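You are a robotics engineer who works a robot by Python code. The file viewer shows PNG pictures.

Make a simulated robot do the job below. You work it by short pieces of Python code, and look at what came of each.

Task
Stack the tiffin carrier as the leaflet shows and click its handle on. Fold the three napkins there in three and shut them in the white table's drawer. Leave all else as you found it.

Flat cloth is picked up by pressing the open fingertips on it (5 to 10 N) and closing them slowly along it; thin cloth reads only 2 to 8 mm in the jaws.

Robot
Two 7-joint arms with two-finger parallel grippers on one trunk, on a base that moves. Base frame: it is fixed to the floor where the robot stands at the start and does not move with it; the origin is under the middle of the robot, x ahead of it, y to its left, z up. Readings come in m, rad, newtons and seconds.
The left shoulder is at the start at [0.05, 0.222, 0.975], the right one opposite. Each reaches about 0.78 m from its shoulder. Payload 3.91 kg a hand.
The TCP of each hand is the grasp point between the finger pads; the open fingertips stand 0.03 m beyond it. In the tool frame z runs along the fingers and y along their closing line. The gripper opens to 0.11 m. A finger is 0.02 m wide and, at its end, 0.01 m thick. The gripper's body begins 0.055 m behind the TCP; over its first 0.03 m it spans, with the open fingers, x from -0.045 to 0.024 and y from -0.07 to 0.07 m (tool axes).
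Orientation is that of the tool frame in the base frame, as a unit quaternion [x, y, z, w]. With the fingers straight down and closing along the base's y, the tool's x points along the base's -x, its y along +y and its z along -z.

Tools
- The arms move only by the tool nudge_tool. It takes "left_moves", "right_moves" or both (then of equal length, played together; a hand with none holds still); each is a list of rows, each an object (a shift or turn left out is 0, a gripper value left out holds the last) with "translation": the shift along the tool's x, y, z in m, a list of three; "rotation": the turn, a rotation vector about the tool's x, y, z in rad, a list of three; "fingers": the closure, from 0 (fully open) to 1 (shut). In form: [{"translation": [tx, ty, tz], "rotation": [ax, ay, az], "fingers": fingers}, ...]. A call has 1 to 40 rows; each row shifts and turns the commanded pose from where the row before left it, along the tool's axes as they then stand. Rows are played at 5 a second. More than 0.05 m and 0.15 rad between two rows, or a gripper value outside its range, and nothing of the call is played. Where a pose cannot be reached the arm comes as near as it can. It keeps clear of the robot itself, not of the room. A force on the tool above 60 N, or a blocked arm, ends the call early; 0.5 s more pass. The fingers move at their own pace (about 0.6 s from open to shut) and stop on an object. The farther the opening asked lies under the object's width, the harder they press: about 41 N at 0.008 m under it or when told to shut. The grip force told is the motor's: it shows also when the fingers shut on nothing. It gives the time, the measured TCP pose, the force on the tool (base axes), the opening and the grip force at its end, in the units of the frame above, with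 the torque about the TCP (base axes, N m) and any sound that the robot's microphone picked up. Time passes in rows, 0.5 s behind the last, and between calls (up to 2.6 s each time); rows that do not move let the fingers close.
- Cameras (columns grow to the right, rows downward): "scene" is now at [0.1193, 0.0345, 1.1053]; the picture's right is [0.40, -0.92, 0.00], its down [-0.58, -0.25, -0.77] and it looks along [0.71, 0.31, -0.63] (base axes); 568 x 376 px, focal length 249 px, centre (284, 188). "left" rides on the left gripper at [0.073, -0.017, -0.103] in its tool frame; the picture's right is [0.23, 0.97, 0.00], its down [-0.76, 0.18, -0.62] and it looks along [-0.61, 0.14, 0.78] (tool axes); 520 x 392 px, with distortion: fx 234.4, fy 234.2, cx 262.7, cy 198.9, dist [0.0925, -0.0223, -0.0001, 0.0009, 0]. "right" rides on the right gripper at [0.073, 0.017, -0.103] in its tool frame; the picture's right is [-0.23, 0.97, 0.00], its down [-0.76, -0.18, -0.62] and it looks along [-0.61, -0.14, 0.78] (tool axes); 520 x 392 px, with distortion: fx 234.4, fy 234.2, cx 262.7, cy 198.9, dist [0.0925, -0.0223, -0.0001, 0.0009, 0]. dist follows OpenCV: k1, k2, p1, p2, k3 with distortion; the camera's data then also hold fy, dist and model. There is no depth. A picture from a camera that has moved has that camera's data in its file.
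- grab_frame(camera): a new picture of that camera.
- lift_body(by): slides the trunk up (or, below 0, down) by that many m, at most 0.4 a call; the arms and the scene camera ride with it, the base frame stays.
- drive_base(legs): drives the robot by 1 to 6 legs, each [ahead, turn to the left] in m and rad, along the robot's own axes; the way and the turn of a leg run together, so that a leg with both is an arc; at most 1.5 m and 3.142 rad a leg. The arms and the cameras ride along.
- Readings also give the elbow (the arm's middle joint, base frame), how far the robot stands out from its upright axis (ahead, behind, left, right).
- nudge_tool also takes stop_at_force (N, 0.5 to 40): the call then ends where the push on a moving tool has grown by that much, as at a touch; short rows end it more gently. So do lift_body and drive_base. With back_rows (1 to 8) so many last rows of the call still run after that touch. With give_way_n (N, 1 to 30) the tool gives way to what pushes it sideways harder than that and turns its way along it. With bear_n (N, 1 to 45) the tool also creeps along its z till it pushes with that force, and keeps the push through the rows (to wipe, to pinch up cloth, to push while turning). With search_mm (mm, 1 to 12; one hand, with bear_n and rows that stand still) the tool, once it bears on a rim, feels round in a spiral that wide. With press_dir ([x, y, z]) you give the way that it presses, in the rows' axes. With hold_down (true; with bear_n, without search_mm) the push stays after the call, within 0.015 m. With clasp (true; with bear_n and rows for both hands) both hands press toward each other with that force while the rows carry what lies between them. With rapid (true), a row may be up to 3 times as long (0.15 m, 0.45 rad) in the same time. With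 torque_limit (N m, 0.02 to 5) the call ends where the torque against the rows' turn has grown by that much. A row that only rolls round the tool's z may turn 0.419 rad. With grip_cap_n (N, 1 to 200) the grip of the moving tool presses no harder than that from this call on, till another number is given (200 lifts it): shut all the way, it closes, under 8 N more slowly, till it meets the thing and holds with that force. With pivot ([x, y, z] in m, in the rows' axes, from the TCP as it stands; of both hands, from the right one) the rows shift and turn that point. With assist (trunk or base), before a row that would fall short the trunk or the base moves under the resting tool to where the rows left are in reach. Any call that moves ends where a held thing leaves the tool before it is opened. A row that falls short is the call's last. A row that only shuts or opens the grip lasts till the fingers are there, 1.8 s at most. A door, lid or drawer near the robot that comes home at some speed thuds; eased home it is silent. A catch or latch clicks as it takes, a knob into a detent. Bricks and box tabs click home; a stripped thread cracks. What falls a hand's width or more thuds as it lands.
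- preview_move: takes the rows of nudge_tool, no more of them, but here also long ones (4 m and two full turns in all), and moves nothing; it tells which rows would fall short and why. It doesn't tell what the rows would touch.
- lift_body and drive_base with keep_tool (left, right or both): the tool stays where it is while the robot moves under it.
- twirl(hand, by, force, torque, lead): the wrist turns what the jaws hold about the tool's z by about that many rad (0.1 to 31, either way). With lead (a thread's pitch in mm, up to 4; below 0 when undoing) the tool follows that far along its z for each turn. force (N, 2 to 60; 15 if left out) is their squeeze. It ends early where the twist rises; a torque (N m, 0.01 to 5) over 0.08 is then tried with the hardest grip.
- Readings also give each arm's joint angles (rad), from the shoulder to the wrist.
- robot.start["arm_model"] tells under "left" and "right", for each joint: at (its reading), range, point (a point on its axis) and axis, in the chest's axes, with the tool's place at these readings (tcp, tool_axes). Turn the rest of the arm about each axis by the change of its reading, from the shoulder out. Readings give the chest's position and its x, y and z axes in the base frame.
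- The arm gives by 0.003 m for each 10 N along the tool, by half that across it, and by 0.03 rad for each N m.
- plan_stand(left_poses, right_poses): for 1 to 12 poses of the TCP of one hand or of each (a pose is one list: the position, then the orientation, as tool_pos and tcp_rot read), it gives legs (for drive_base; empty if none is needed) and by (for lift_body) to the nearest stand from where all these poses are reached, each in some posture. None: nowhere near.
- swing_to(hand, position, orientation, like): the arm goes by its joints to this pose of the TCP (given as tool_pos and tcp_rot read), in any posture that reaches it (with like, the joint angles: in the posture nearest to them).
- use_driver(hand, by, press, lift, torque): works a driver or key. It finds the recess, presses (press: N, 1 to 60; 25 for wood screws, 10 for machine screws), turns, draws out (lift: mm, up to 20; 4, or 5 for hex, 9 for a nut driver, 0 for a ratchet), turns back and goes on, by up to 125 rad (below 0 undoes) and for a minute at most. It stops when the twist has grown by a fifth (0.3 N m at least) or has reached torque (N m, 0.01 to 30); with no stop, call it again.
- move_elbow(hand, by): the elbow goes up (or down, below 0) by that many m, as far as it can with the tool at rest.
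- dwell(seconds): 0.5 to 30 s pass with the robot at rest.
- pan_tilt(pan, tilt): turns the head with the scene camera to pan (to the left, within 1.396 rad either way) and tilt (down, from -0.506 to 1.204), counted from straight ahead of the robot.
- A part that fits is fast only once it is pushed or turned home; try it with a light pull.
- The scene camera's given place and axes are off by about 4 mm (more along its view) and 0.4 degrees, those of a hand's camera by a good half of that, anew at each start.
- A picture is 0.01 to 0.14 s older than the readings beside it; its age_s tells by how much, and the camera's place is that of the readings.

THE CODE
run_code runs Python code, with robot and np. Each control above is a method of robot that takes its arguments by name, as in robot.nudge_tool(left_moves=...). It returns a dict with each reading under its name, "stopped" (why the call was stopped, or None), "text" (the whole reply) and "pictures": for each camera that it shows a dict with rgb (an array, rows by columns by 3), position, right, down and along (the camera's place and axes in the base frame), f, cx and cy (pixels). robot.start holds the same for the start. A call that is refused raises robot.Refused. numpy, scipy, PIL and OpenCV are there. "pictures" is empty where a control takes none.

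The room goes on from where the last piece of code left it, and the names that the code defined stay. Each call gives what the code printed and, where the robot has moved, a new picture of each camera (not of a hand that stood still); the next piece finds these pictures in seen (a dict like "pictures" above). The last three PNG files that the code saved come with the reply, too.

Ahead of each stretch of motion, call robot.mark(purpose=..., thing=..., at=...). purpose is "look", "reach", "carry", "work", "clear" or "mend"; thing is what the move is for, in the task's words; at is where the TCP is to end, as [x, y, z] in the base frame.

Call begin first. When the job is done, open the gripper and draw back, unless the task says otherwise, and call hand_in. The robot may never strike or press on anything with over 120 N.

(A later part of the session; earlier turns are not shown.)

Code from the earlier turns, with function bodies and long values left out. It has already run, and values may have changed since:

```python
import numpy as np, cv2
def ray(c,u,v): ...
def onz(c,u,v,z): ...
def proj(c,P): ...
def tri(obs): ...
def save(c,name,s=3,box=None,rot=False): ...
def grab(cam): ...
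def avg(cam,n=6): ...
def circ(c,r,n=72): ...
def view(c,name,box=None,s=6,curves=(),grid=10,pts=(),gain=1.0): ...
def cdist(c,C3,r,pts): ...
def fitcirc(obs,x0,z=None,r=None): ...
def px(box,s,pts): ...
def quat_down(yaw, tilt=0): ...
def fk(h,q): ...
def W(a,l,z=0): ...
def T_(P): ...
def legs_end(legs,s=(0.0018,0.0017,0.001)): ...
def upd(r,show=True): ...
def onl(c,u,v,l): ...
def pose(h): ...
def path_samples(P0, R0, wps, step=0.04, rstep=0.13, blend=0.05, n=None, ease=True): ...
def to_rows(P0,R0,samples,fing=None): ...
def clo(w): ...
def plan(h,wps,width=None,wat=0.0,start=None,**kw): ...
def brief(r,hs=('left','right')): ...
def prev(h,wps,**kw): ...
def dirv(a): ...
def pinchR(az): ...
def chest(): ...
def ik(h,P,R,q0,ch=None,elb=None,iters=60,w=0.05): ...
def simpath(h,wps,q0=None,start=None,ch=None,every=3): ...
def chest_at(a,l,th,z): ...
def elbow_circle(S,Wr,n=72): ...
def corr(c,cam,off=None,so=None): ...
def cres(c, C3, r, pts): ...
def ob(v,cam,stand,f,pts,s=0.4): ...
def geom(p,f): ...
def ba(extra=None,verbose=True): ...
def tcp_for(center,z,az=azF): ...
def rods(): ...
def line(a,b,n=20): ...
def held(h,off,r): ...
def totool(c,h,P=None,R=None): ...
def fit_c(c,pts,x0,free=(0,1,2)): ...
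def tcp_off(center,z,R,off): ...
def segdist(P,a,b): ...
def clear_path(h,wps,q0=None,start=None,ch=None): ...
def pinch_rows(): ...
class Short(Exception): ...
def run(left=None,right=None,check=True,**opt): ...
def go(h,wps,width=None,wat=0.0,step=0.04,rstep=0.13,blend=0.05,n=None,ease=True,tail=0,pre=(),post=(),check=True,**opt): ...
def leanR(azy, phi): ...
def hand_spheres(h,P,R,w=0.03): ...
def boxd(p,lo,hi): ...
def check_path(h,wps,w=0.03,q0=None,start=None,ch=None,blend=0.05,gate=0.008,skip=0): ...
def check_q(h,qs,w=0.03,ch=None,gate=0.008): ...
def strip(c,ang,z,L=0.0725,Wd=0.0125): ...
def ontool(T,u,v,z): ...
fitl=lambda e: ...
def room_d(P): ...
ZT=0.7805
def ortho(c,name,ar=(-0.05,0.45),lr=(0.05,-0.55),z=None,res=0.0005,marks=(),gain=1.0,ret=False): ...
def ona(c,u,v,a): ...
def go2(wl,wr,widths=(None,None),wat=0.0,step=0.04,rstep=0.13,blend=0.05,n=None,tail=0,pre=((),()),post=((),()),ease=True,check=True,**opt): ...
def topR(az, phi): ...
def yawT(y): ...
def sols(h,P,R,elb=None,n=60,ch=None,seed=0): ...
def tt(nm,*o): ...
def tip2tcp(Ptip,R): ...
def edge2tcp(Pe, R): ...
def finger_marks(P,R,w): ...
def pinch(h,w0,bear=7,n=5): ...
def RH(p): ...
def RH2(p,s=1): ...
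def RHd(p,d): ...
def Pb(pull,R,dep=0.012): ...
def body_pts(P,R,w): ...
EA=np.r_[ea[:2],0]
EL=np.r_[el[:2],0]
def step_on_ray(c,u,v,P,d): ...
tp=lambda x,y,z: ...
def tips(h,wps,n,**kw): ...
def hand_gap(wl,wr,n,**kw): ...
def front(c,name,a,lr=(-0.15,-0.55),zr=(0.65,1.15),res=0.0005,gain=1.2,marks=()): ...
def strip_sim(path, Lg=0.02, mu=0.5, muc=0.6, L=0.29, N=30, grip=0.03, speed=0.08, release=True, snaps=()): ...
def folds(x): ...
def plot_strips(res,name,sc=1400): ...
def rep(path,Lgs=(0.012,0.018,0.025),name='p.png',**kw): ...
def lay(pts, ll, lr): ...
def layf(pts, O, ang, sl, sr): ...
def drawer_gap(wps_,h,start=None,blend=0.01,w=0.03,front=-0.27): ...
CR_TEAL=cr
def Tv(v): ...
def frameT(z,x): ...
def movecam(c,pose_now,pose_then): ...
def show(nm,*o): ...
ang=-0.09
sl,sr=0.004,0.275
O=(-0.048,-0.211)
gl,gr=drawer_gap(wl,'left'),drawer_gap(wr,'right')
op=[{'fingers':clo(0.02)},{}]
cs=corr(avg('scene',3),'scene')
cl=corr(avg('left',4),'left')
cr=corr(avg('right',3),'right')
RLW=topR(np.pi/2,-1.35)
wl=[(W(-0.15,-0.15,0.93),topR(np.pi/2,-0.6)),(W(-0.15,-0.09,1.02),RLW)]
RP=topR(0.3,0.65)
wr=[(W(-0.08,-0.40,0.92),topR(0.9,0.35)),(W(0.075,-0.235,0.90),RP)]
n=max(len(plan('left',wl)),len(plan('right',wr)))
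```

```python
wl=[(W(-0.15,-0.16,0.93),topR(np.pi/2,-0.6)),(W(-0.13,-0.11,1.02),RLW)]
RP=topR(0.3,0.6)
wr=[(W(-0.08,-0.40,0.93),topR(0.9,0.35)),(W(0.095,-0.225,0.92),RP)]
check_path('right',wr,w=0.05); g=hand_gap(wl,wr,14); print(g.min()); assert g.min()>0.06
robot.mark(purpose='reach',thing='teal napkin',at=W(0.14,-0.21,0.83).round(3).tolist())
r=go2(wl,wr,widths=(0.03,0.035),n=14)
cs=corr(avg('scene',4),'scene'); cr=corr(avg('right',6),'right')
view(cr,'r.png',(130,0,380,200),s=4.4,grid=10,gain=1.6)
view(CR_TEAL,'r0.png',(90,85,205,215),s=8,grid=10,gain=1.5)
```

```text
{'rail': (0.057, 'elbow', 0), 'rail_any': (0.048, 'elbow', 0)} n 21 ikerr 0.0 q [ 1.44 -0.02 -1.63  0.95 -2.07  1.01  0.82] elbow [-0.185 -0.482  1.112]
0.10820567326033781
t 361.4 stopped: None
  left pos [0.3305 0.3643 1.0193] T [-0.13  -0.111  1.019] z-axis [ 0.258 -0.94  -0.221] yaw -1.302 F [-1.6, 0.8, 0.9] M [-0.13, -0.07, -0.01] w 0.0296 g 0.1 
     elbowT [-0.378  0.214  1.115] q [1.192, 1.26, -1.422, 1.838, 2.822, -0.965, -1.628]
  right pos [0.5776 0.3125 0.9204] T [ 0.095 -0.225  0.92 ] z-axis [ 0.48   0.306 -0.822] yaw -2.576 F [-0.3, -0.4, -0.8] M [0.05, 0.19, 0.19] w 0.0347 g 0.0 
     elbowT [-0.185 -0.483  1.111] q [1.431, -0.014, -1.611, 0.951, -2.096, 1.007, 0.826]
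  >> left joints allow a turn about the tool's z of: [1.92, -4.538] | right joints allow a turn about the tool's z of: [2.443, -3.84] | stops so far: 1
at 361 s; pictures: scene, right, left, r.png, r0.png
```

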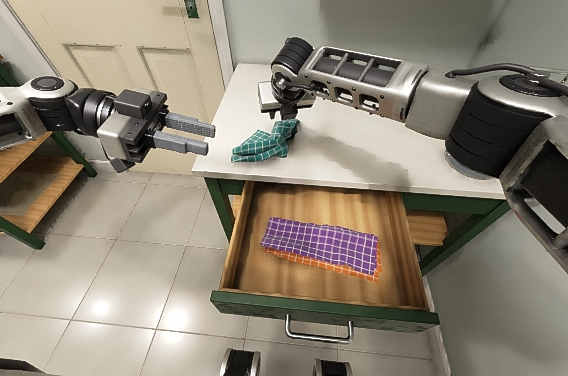

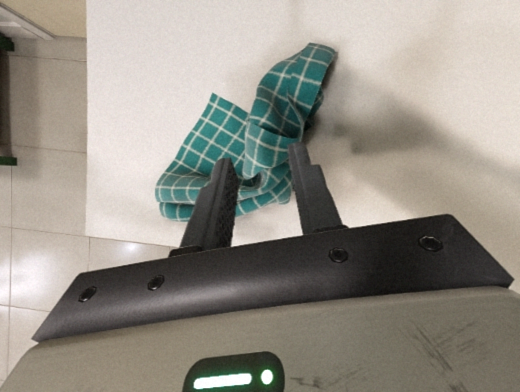

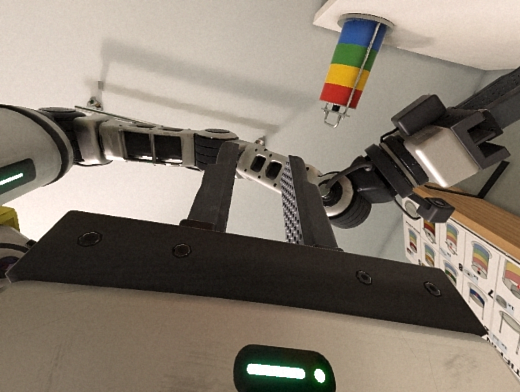

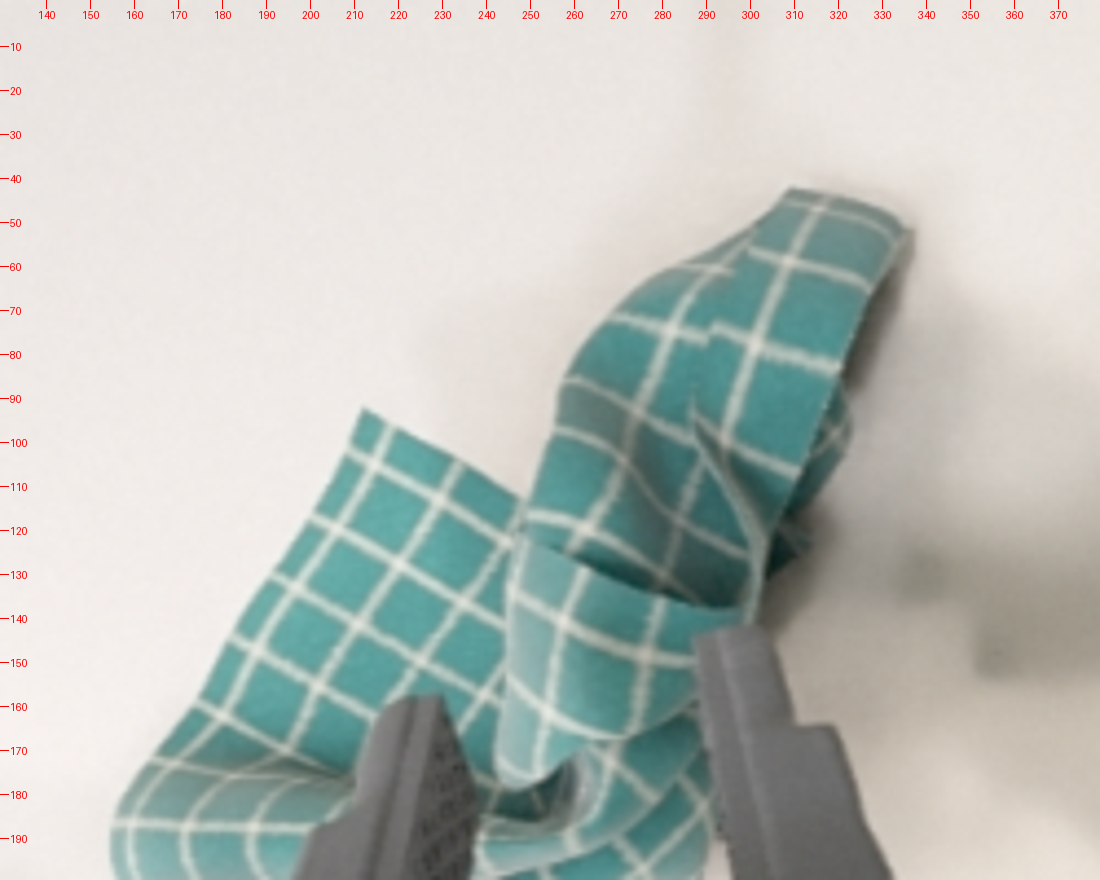

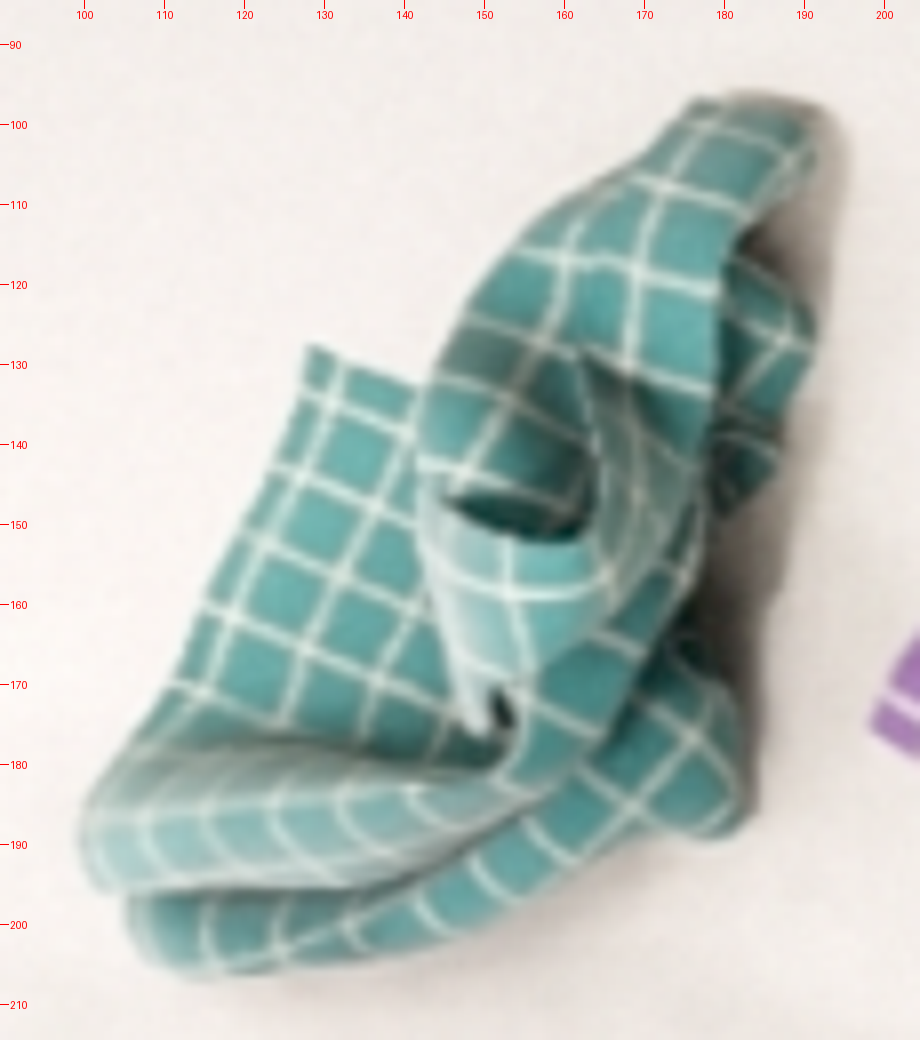

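```python
view(cr,'r.png',(255,75,325,165),s=11,grid=10,gain=1.7)
view(CR_TEAL,'r0.png',(145,118,190,175),s=17,grid=5,gain=1.6)
view(cs,'s.png',(262,112,305,160),s=18,grid=5,gain=1.7)
for v in (89,92,95): tt('tip',(cr,287,v),(CR_TEAL,162,128))
tt('lobe pt',(cr,276,148.5),(CR_TEAL,165,157)); tt('lobe pt2',(cr,257.5,142),(CR_TEAL,153,158.5)); tt('g',(cr,295,101),(CR_TEAL,168,130.5)); tt('g',(cr,301,78),(CR_TEAL,169.5,118.5)); tt('far corner',(cr,309,42),(CR_TEAL,177,96.5))
```

```text
tip [ 0.1817 -0.2279  0.8187] [[0.3, 2.3], [-0.6, -1.1]]
tip [ 0.1808 -0.2277  0.8175] [[0.1, 0.8], [-0.2, -0.4]]
tip [ 0.1798 -0.2277  0.8165] [[-0.1, -0.6], [0.1, 0.3]]
lobe pt [ 0.1329 -0.2218  0.8019] [[0.0, -0.7], [0.1, 0.4]]
lobe pt2 [ 0.1331 -0.204   0.8104] [[0.1, 2.9], [-0.4, -1.6]]
g [ 0.1765 -0.2355  0.8121] [[-0.1, -0.7], [0.1, 0.3]]
g [ 0.1967 -0.2385  0.8108] [[-0.0, -0.2], [0.0, 0.1]]
far corner [ 0.24   -0.2416  0.7859] [[-0.0, -0.0], [0.0, 0.0]]
at 361 s; pictures: r.png, r0.png, s.png
```

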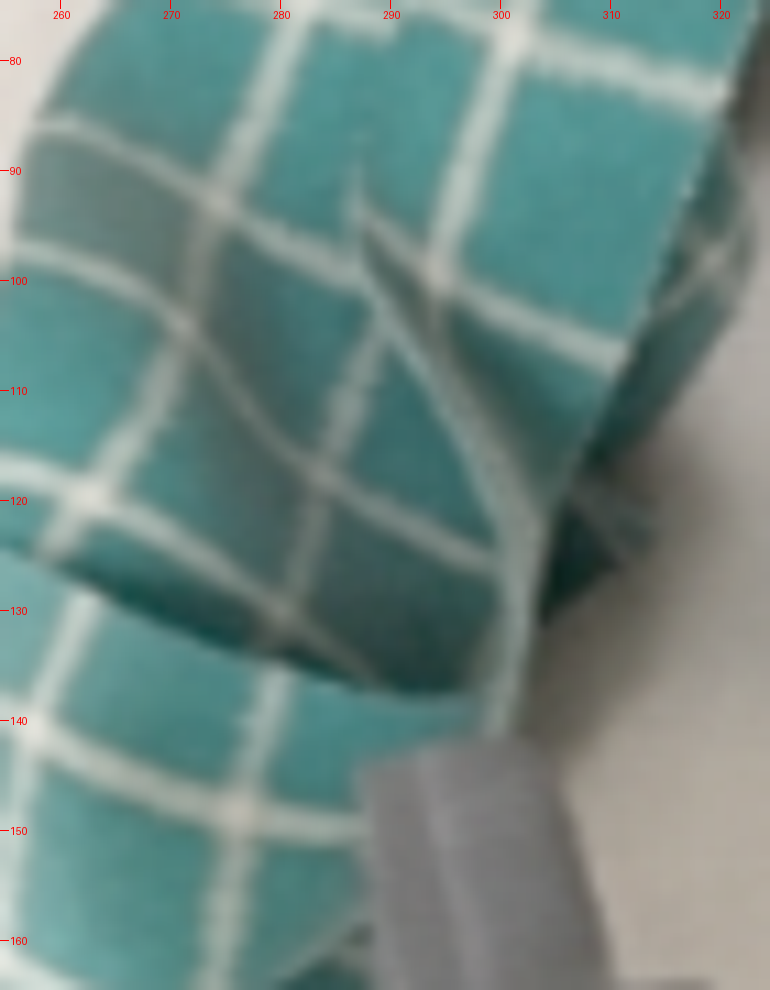

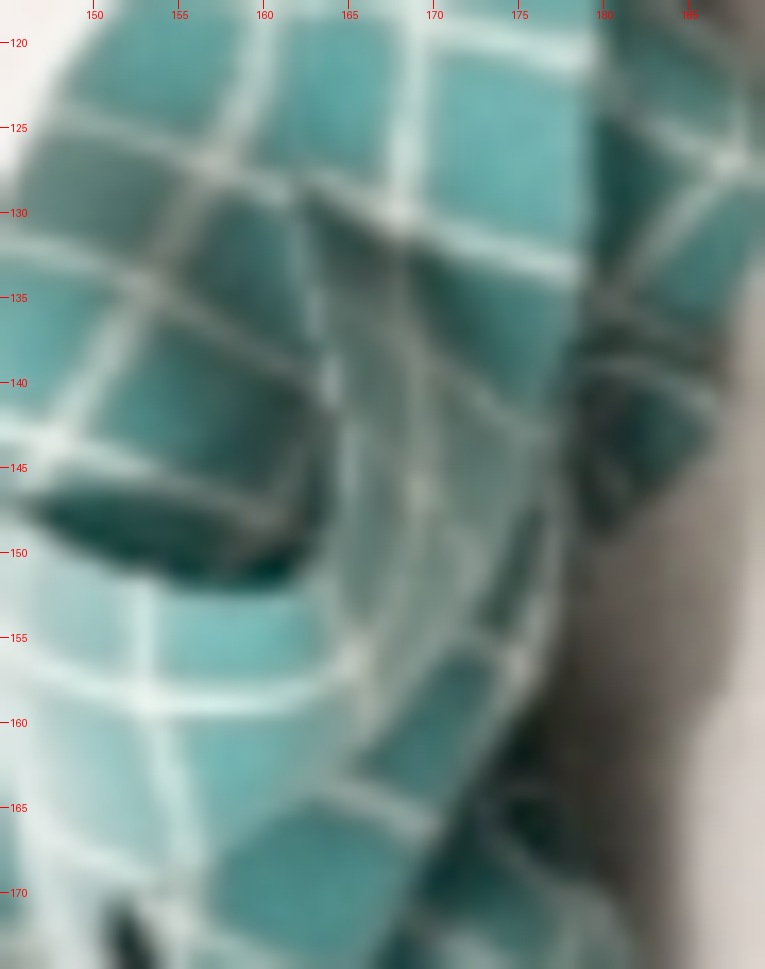

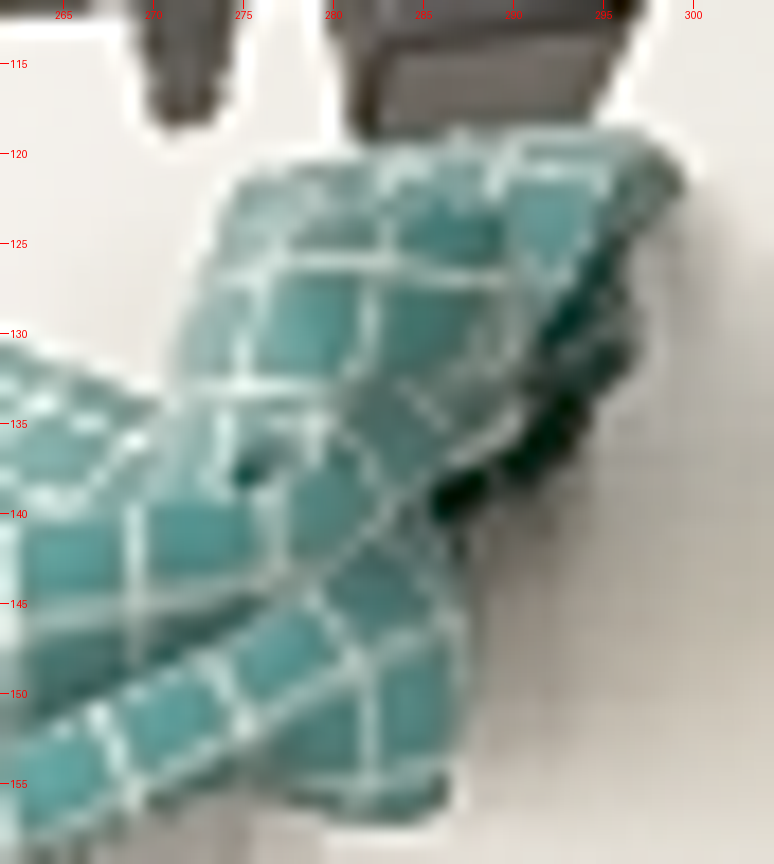

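```python
H1=np.array([(287.5,99),(292,107),(297,117),(299.5,125),(299,132),(296,137),(290,137.5),(280,135),(263,128.5),(250,122)],float)
H0=np.array([(162,129),(163,135),(164.3,141),(164.7,146),(163.7,150),(161,152),(157,152.3),(153,151.2),(149,149),(145,146)],float)
def dens(H,k=12): return np.vstack([np.linspace(a,b,k,endpoint=False) for a,b in zip(H[:-1],H[1:])]+[H[-1:]])
D0=dens(H0)
for p1 in H1:
    best=min(((np.abs(np.concatenate(e)).sum(),tuple(p0.round(1)),X) for p0 in D0 for X,e in [tri([(cr,*p1),(CR_TEAL,*p0)])] if 0.785<X[2]<0.86),key=lambda t:t[0],default=None)
    if best: print(p1,np.round(best[1],1),round(best[0],1),T_(best[2]).round(4),'scene',proj(cs,best[2])[0].round(1))
tt('inside',(cr,283.5,118),(CR_TEAL,160.5,138.5)); tt('inside2',(cr,280.5,130),(CR_TEAL,160.5,148)); tt('inside3',(cr,262,120),(CR_TEAL,147.5,143.5)); tt('inside4',(cr,272,104),(CR_TEAL,153,134))
tt('lobe',(cr,257.5,142),(CR_TEAL,153,158.5),(cs,282,126)); tt('lobe b',(cr,276,148.5),(CR_TEAL,153,158.5))
```

```text
[287.5  99. ] [162.3 131. ] 0.1 [ 0.1751 -0.2288  0.8185] scene [285.6 123.4]
[292. 107.] [163.1 135.5] 0.0 [ 0.1663 -0.2341  0.8262] scene [287.2 123.2]
[297. 117.] [164.3 141. ] 0.1 [ 0.1563 -0.2396  0.8335] scene [288.9 123.4]
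[299.5 125. ] [164.6 145.2] 0.3 [ 0.1489 -0.2426  0.8384] scene [289.8 123.6]
[299. 132.] [163.9 149.3] 0.2 [ 0.1422 -0.2429  0.8421] scene [289.7 124.1]
[296. 137.] [161. 152.] 0.2 [ 0.1373 -0.241   0.8473] scene [288.9 123.6]
[290.  137.5] [161. 152.] 0.4 [ 0.1382 -0.2359  0.8384] scene [287. 126.]
[280. 135.] [163.2 150.3] 0.0 [ 0.144  -0.2252  0.8126] scene [283.3 131.9]
[263.  128.5] [148.3 148.5] 0.1 [ 0.1448 -0.2109  0.8319] scene [278.2 125.8]
[250. 122.] [145. 146.] 2.0 [ 0.1517 -0.1959  0.8174] scene [273.2 128.1]
inside [ 0.1601 -0.2269  0.8208] [[-0.1, -2.7], [0.5, 1.4]]
inside2 [ 0.1468 -0.2258  0.8218] [[-0.0, -0.0], [0.0, 0.0]]
inside3 [ 0.1528 -0.2089  0.8299] [[-0.0, -0.3], [0.1, 0.2]]
inside4 [ 0.1689 -0.2155  0.8236] [[-0.1, -0.5], [0.1, 0.3]]
lobe [ 0.1303 -0.218   0.8413] [[10.5, 2.3], [-3.5, -1.5], [-1.9, 0.5]]
lobe b [ 0.1273 -0.2255  0.8443] [[0.0, -0.3], [0.0, 0.2]]
at 361 s; pictures: none, as the robot has not moved
```

```python
RP=topR(0.15,0.6)
Pe=W(0.130,-0.223,0.826); Pt=edge2tcp(Pe,RP)
wr=[(Pt+[0,0,0.03]-0.008*EA,RP),(Pt,RP)]
check_path('right',wr,w=0.06,blend=0.02)
robot.mark(purpose='reach',thing='teal napkin',at=Pt.round(3).tolist())
r=go('right',wr,width=0.062,step=0.018,blend=0.02,post=[{},{'fingers':1.0},{}])
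cr=corr(avg('right',2),'right')
view(cr,'r.png',(130,30,400,250),s=4,grid=10,gain=1.5)
```

```text
{} n 5 ikerr 0.0 q [ 1.31 -0.25 -1.63  0.46 -2.11  0.88  0.78] elbow [-0.206 -0.413  1.079]
t 368.1 stopped: None
  right pos [0.6036 0.3207 0.8568] T [ 0.122 -0.224  0.857] z-axis [ 0.513  0.226 -0.828] yaw -2.725 F [-1.1, -0.4, -0.8] M [0.17, 0.03, 0.23] w 0.0027 g 12.3 
     elbowT [-0.208 -0.41   1.079] q [1.311, -0.267, -1.621, 0.429, -2.098, 0.874, 0.752]
  >> right joints allow a turn about the tool's z of: [2.269, -3.84] | stops so far: 1
at 368 s; pictures: scene, right, r.png
```

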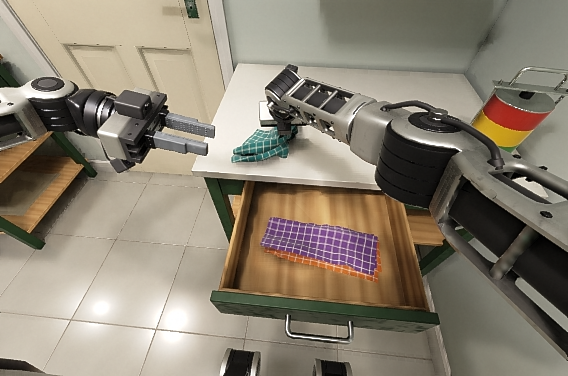

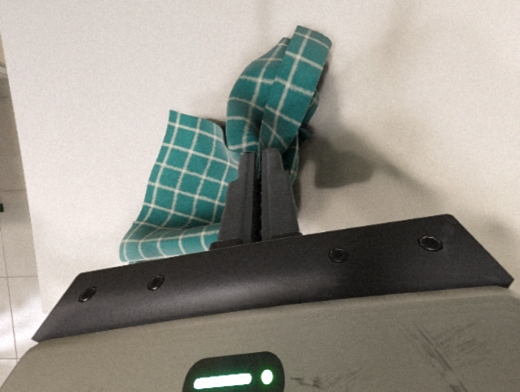

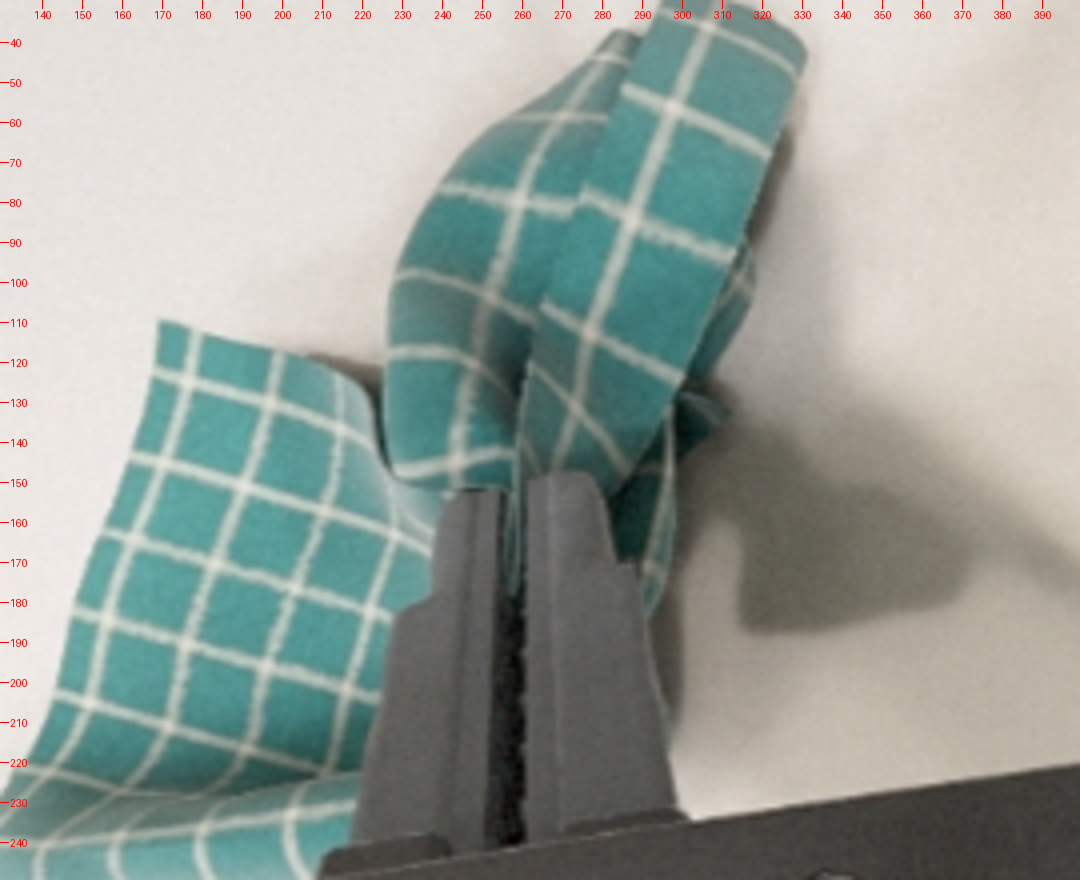

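```python
wr=[(W(0.11,-0.235,0.95),None),(W(0.06,-0.30,1.17),topR(0.2,0.6)),(W(-0.09,-0.36,1.24),topR(0.2,0.6))]
check_path('right',wr,w=0.004)
robot.mark(purpose='carry',thing='teal napkin',at=wr[-1][0].round(3).tolist())
r=go('right',wr,step=0.028,blend=0.06,tail=3)
```

```text
{} n 27 ikerr 0.0 q [ 2.    0.51 -1.22  1.8  -1.62  1.75  1.09] elbow [-0.238 -0.637  1.27 ]
t 372.8 stopped: None
  right pos [0.4321 0.134  1.2399] T [-0.092 -0.359  1.24 ] z-axis [ 0.51   0.25  -0.823] yaw -2.684 F [-0.1, -1.5, -1.2] M [0.3, 0.12, 0.15] w 0.0027 g 12.0 
     elbowT [-0.239 -0.638  1.272] q [2.012, 0.515, -1.234, 1.805, -1.611, 1.752, 1.108]
  >> right joints allow a turn about the tool's z of: [1.92, -4.014] | stops so far: 1
at 373 s; pictures: scene, right
```

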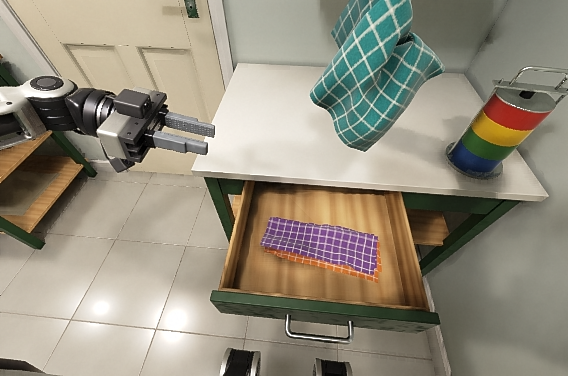

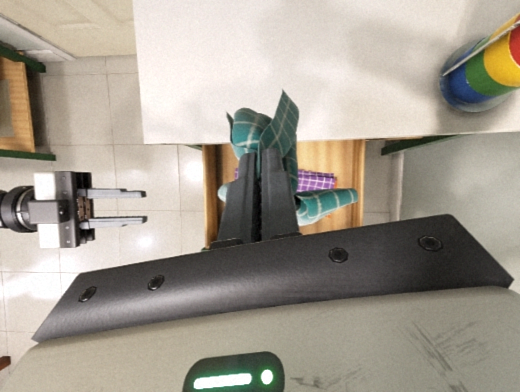

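```python
cs=corr(avg('scene',2),'scene'); cl=corr(avg('left',3),'left'); cr=corr(avg('right',2),'right')
view(cs,'s.png',(270,0,450,200),s=5,grid=10,gain=1.7)
view(cl,'l.png',(200,50,380,250),s=5,grid=10,gain=1.8)
view(cr,'r.png',(170,55,350,230),s=5.5,grid=10,gain=1.8)
```

```text
at 375 s; pictures: s.png, l.png, r.png
```

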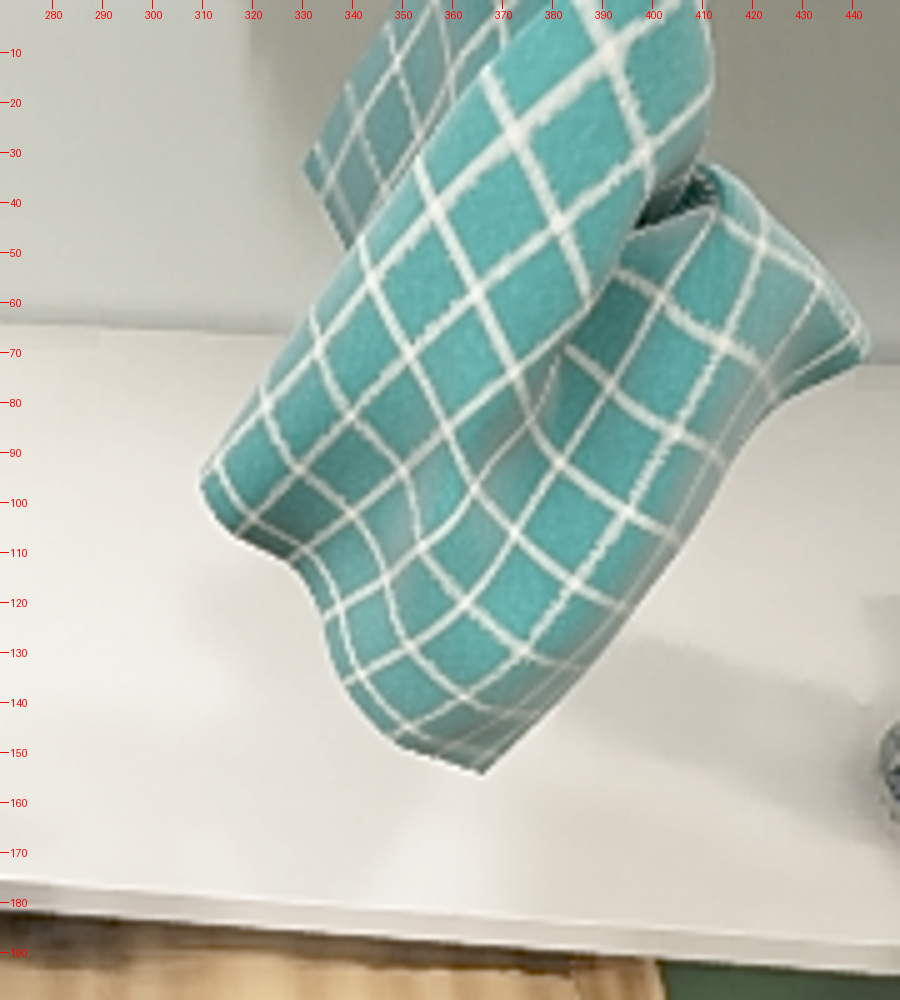

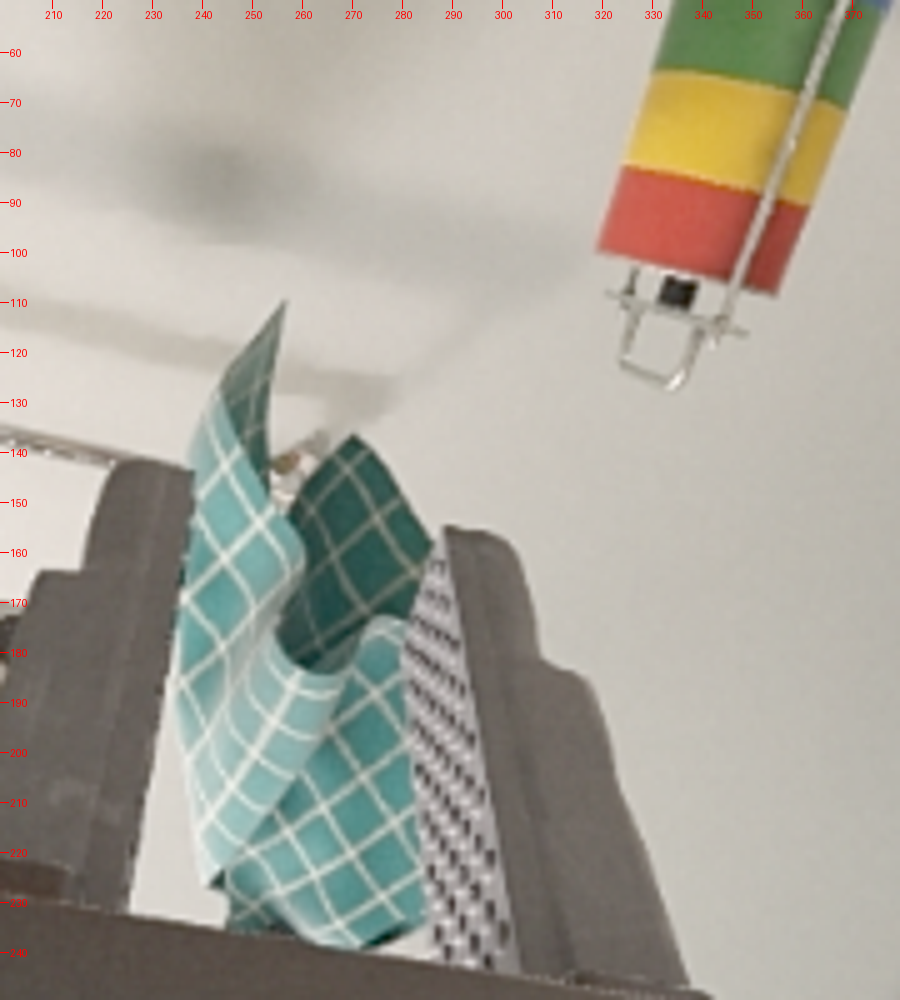

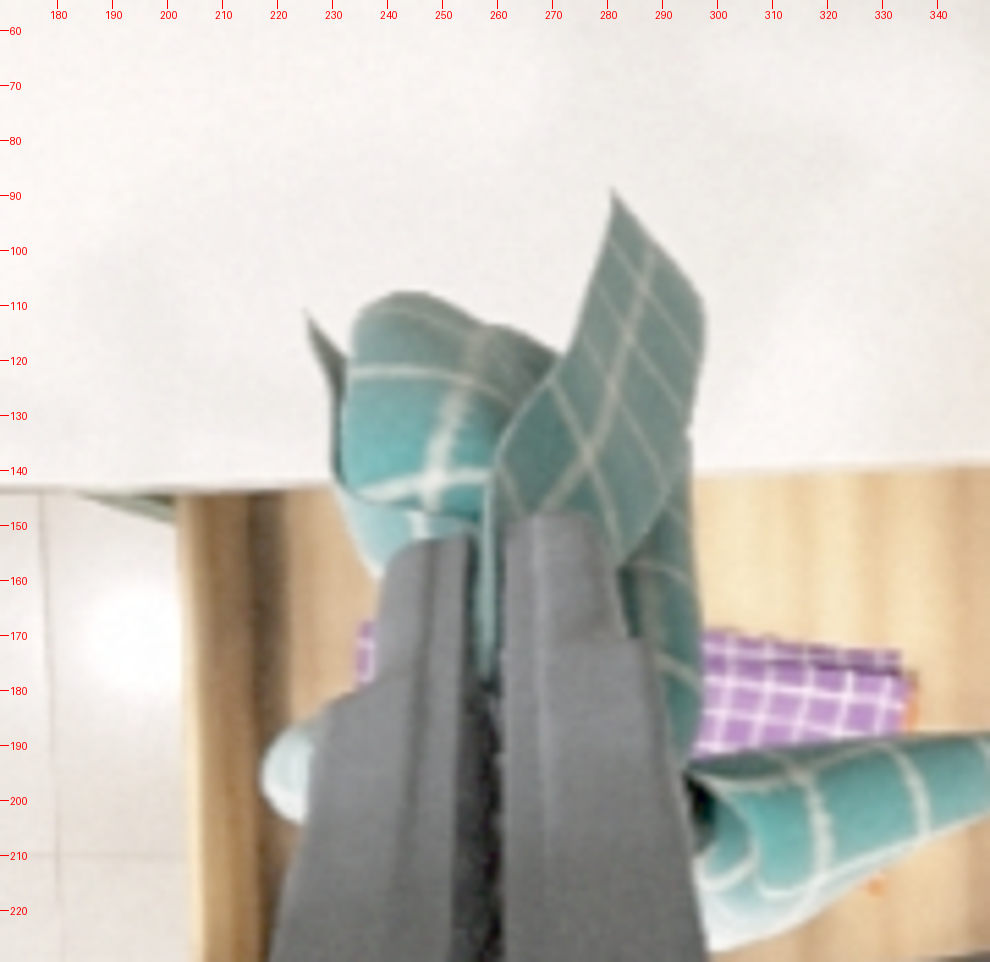

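```python
cs=corr(avg('scene',5),'scene'); cl=corr(avg('left',6),'left'); cr=corr(avg('right',5),'right')
P,R=pose('left')
show('A',(cs,330,33),(cr,225,111))
show('low',(cs,366,154),(cl,256.5,109.5))
show('left fold',(cs,309.5,96),(cl,264,184))
show('right tip',(cs,443,69),(cr,357,194))
o,d=ray(cl,270,136.5); print([(T_(o+t*d).round(3).tolist(),proj(cs,o+t*d)[0].round(0).tolist(),proj(cr,o+t*d)[0].round(0).tolist()) for t in (0.3,0.33,0.36,0.39,0.42,0.45)])
view(cs,'s.png',(315,0,395,70),s=11,grid=10,gain=1.7)
view(cl,'l.png',(225,100,310,245),s=7,grid=10,gain=1.9)
view(cr,'r.png',(205,80,370,235),s=6,grid=10,gain=1.5)
```

```text
A [-0.0173 -0.3082  1.1244] [[0.3, 0.2], [-0.5, -0.1]]
      tool [-0.147  0.112  0.17 ] s [330.3  33.2] l [312.1 211.8] r [224.5 110.9]
low [-0.1301 -0.3775  1.0041] [[0.0, -0.1], [-0.0, -0.1]]
      tool [-0.044 -0.001  0.264] s [366.  153.9] l [256.5 109.4] r [292.2 208. ]
left fold [-0.1063 -0.2847  1.0822] [[-0.6, -2.0], [-0.6, -1.8]]
      tool [-0.1    0.023  0.156] s [308.9  94. ] l [263.4 182.2] r [217.2 195.7]
right tip [-0.101  -0.4402  1.1214] [[-0.1, 0.0], [0.1, 0.0]]
      tool [-0.173  0.028  0.299] s [442.9  69. ] l [257.3 171.1] r [357.1 194. ]
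[([-0.112, -0.286, 1.022], [306.0, 132.0], [231.0, 197.0]), ([-0.108, -0.315, 1.027], [326.0, 129.0], [249.0, 194.0]), ([-0.104, -0.344, 1.033], [347.0, 126.0], [269.0, 192.0]), ([-0.101, -0.374, 1.038], [367.0, 123.0], [290.0, 190.0]), ([-0.097, -0.403, 1.043], [388.0, 120.0], [312.0, 187.0]), ([-0.093, -0.432, 1.049], [410.0, 116.0], [335.0, 185.0])]
at 378 s; pictures: s.png, l.png, r.png
```

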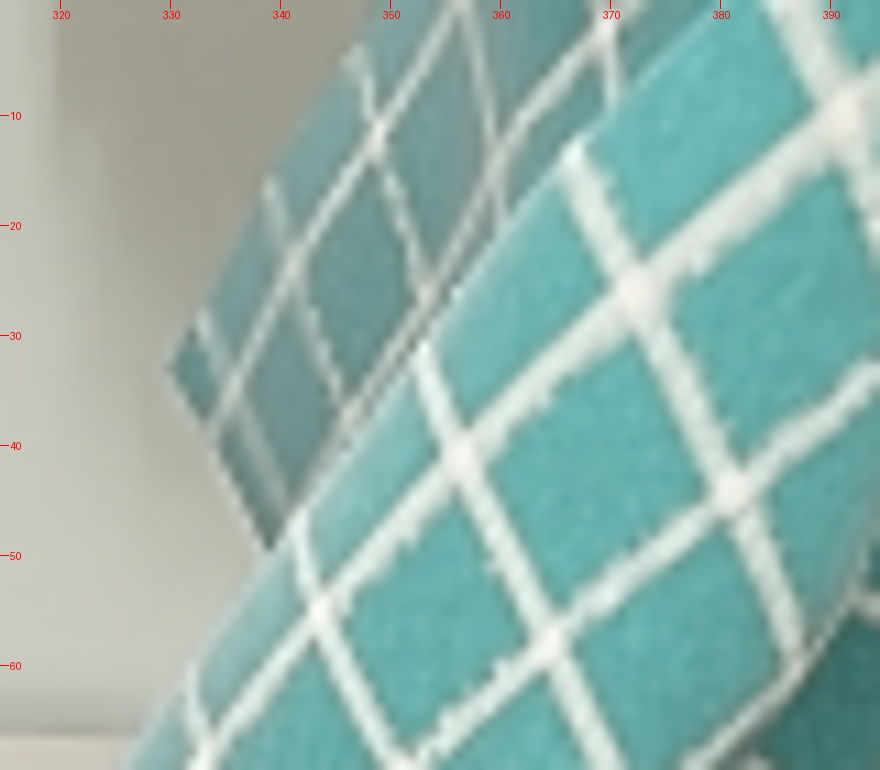

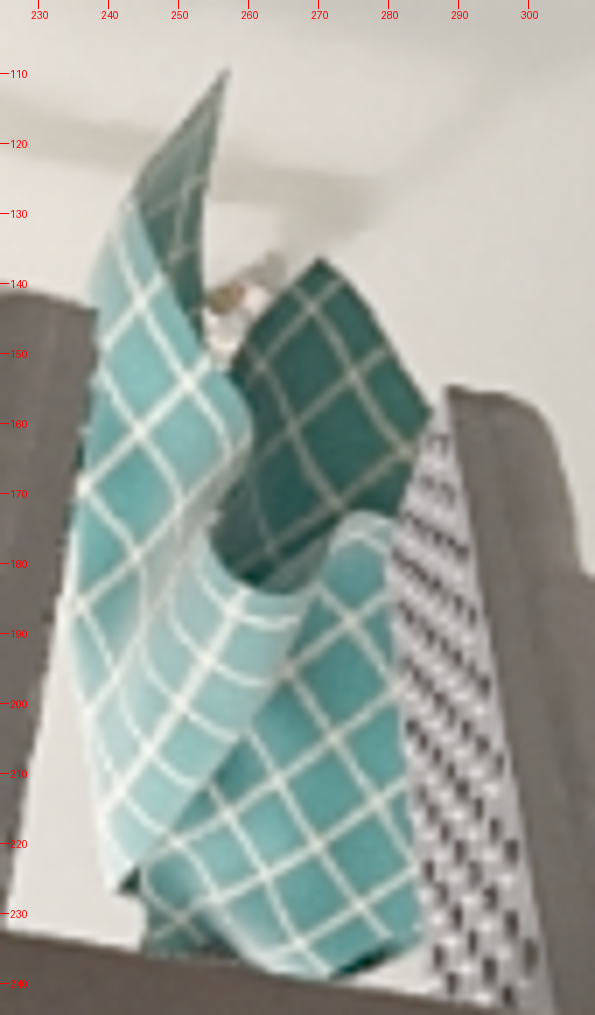

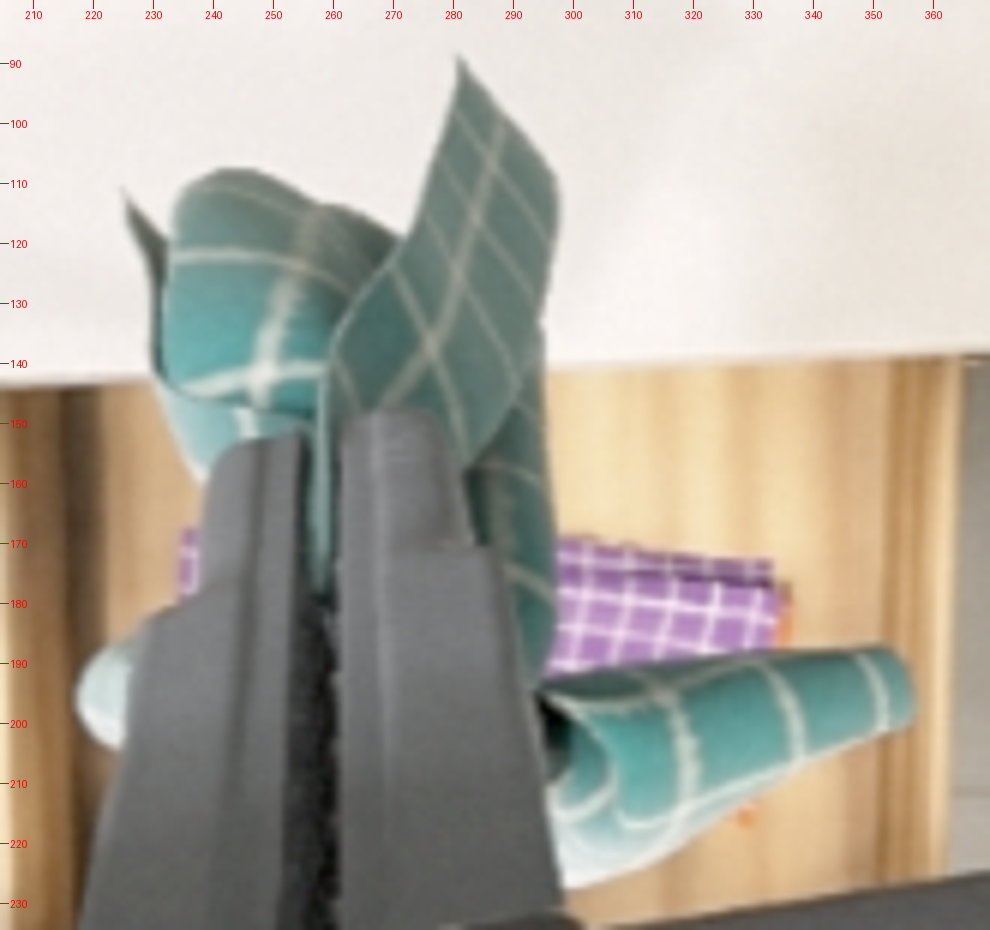

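```python
def trace(c1,H1,c0,H0,zr=(0.9,1.2)):
    D0=dens(np.array(H0,float)); out=[]
    for p1 in H1:
        best=min(((np.abs(np.concatenate(e)).sum(),tuple(p0.round(1)),X) for p0 in D0 for X,e in [tri([(c1,*p1),(c0,*p0)])] if zr[0]<X[2]<zr[1]),key=lambda t:t[0],default=None)
        if best: print(p1,np.round(best[1],1),round(best[0],1),T_(best[2]).round(4)); out.append(best[2])
    return out
view(cs,'s.png',(325,105,415,165),s=11,grid=10,gain=1.7)
print('left hem'); trace(cs,[(358,151.5),(350,148.5),(343,142),(338,135),(334.5,124)],cl,[(256.5,109.5),(250,117),(244,125.5),(242.5,129),(246,138),(251,146),(256,153),(260,160)])
print('right hem'); trace(cs,[(373,147),(381,139),(390,129),(400,115)],cl,[(256.5,109.5),(254,122),(253,135),(253,150),(253,170)])
for up in (0.0,0.25,0.45):
    Rr=topR(np.pi/2,-(np.pi/2+up)); print(up,end=' '); simpath('left',[(W(-0.13,-0.28,1.0),Rr),(W(-0.13,-0.365,1.005),Rr)],every=100)
```

```text
left hem
(358, 151.5) [250. 117.] 0.0 [-0.1379 -0.3625  1.015 ]
(350, 148.5) [244.5 124.8] 0.0 [-0.1441 -0.3484  1.0253]
(343, 142) [244.2 133.5] 0.4 [-0.1425 -0.3369  1.0351]
(338, 135) [247.2 140. ] 0.0 [-0.1367 -0.3291  1.0416]
(334.5, 124) [253.5 149.5] 0.0 [-0.1257 -0.3231  1.0513]
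right hem
(373, 147) [254.6 118.9] 0.3 [-0.1298 -0.3838  1.0186]
(381, 139) [253.6 127.4] 0.0 [-0.1283 -0.3912  1.0328]
(390, 129) [253.  136.2] 0.5 [-0.1257 -0.3988  1.0485]
(400, 115) [253.  147.5] 0.2 [-0.1214 -0.4057  1.0687]
0.0 [-0.13  -0.125  1.018] elb [-0.372  0.211  1.11 ] [ 1.18  1.23 -1.42  1.85  2.83 -0.93 -1.64] 0.0
[-0.13  -0.365  1.005] elb [-0.254  0.085  1.025] [ 1.05  0.58 -1.42  1.8   2.79 -0.39 -1.68] 0.0
0.25 [-0.13  -0.125  1.018] elb [-0.372  0.211  1.106] [ 1.14  1.23 -1.39  1.85  2.84 -0.93 -1.65] 0.0
[-0.13  -0.365  1.005] elb [-0.294  0.057  0.953] [ 0.72  0.47 -1.12  1.7   2.78 -0.57 -1.85] 0.0
0.45 [-0.13  -0.122  1.018] elb [-0.374  0.211  1.103] [ 1.11  1.23 -1.35  1.84  2.84 -0.94 -1.65] 0.0001
[-0.13  -0.365  1.005] elb [-0.322  0.021  0.913] [ 0.55  0.34 -0.95  1.59  2.78 -0.75 -1.96] 0.0
at 378 s; pictures: s.png
```

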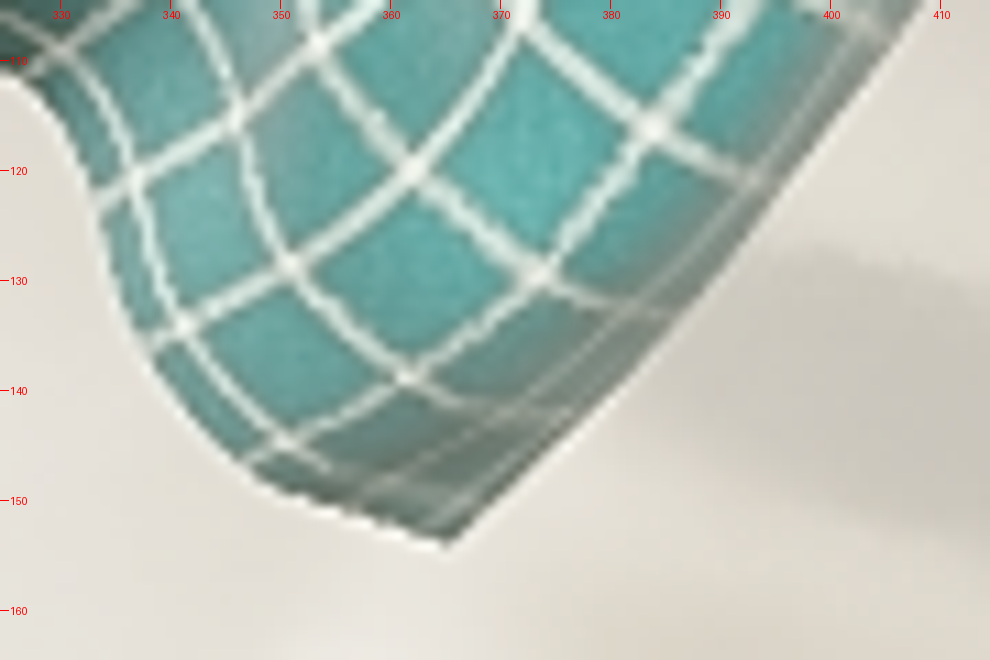

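```python
nrm=np.array([0.92,0.34,0.13]); zt=np.array([0.26,-0.87,0.42]); zt-=nrm*(zt@nrm)/(nrm@nrm)
RG=frameT(zt,np.cross(nrm,zt)); C=W(-0.1301,-0.3775,1.0041)
print([np.round([RG.apply(v)@EA,RG.apply(v)@EL,RG.apply(v)[2]],2) for v in np.eye(3)])
tipG=C+RG.apply([-0.010,0,0.018]); Pg=tip2tcp(tipG,RG); pre=Pg-0.05*RG.apply([0,0,1])
wl=[(pre-0.04*RG.apply([0,0,1]),RG),(pre,RG)]
simpath('left',wl+[(Pg,RG)],every=5)
prev('left',wl+[(Pg,RG)],step=0.03)
```

```text
[array([ 0.26, -0.36, -0.9 ]), array([0.93, 0.34, 0.13]), array([ 0.26, -0.87,  0.42])]
[-0.132 -0.122  1.016] elb [-0.378  0.213  1.105] [ 1.11  1.25 -1.36  1.87  2.84 -0.91 -1.67] 0.0001
[-0.151 -0.234  0.985] elb [-0.396  0.148  0.958] [ 0.35  0.84 -0.82  1.96  2.84 -0.59 -2.09] 0.0
[-0.14  -0.351  1.002] elb [-0.373  0.034  0.891] [ 0.35  0.38 -0.87  1.82  2.78 -0.44 -2.3 ] 0.0
[-0.136 -0.364  1.008] elb [-0.364  0.025  0.891] [ 0.38  0.35 -0.89  1.81  2.78 -0.41 -2.29] 0.0
11 every row is in reach
at 378 s; pictures: scene
```

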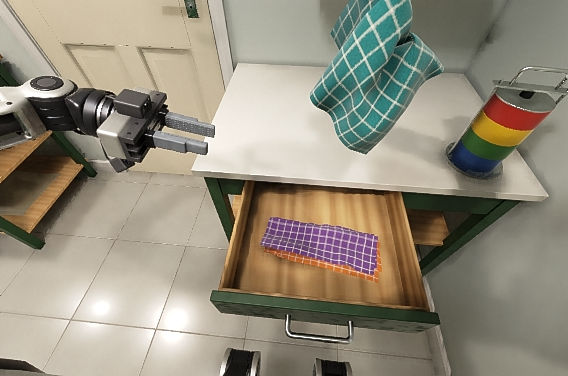

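```python
robot.mark(purpose='reach',thing='teal napkin',at=Pg.round(3).tolist())
r=go('left',wl,width=0.032,step=0.028,blend=0.03,tail=1)
cs=corr(avg('scene',3),'scene'); cl=corr(avg('left',3),'left')
view(cs,'s.png',(285,80,425,200),s=7,grid=10,gain=1.6)
view(cl,'l.png',(190,80,340,240),s=6,grid=10,gain=1.8)
```

```text
t 381.2 stopped: None
  left pos [0.3672 0.1582 0.9883] T [-0.149 -0.319  0.988] z-axis [ 0.475 -0.772  0.423] yaw -0.959 F [-4.2, 2.2, 0.4] M [-0.09, 0.09, 0.3] w 0.0328 g 0.1 
     elbowT [-0.42   0.026  0.873] q [0.159, 0.346, -0.649, 1.85, 2.461, -0.604, -2.044]
  >> left joints allow a turn about the tool's z of: [1.222, -5.236] | stops so far: 1
at 381 s; pictures: scene, left, s.png, l.png
```

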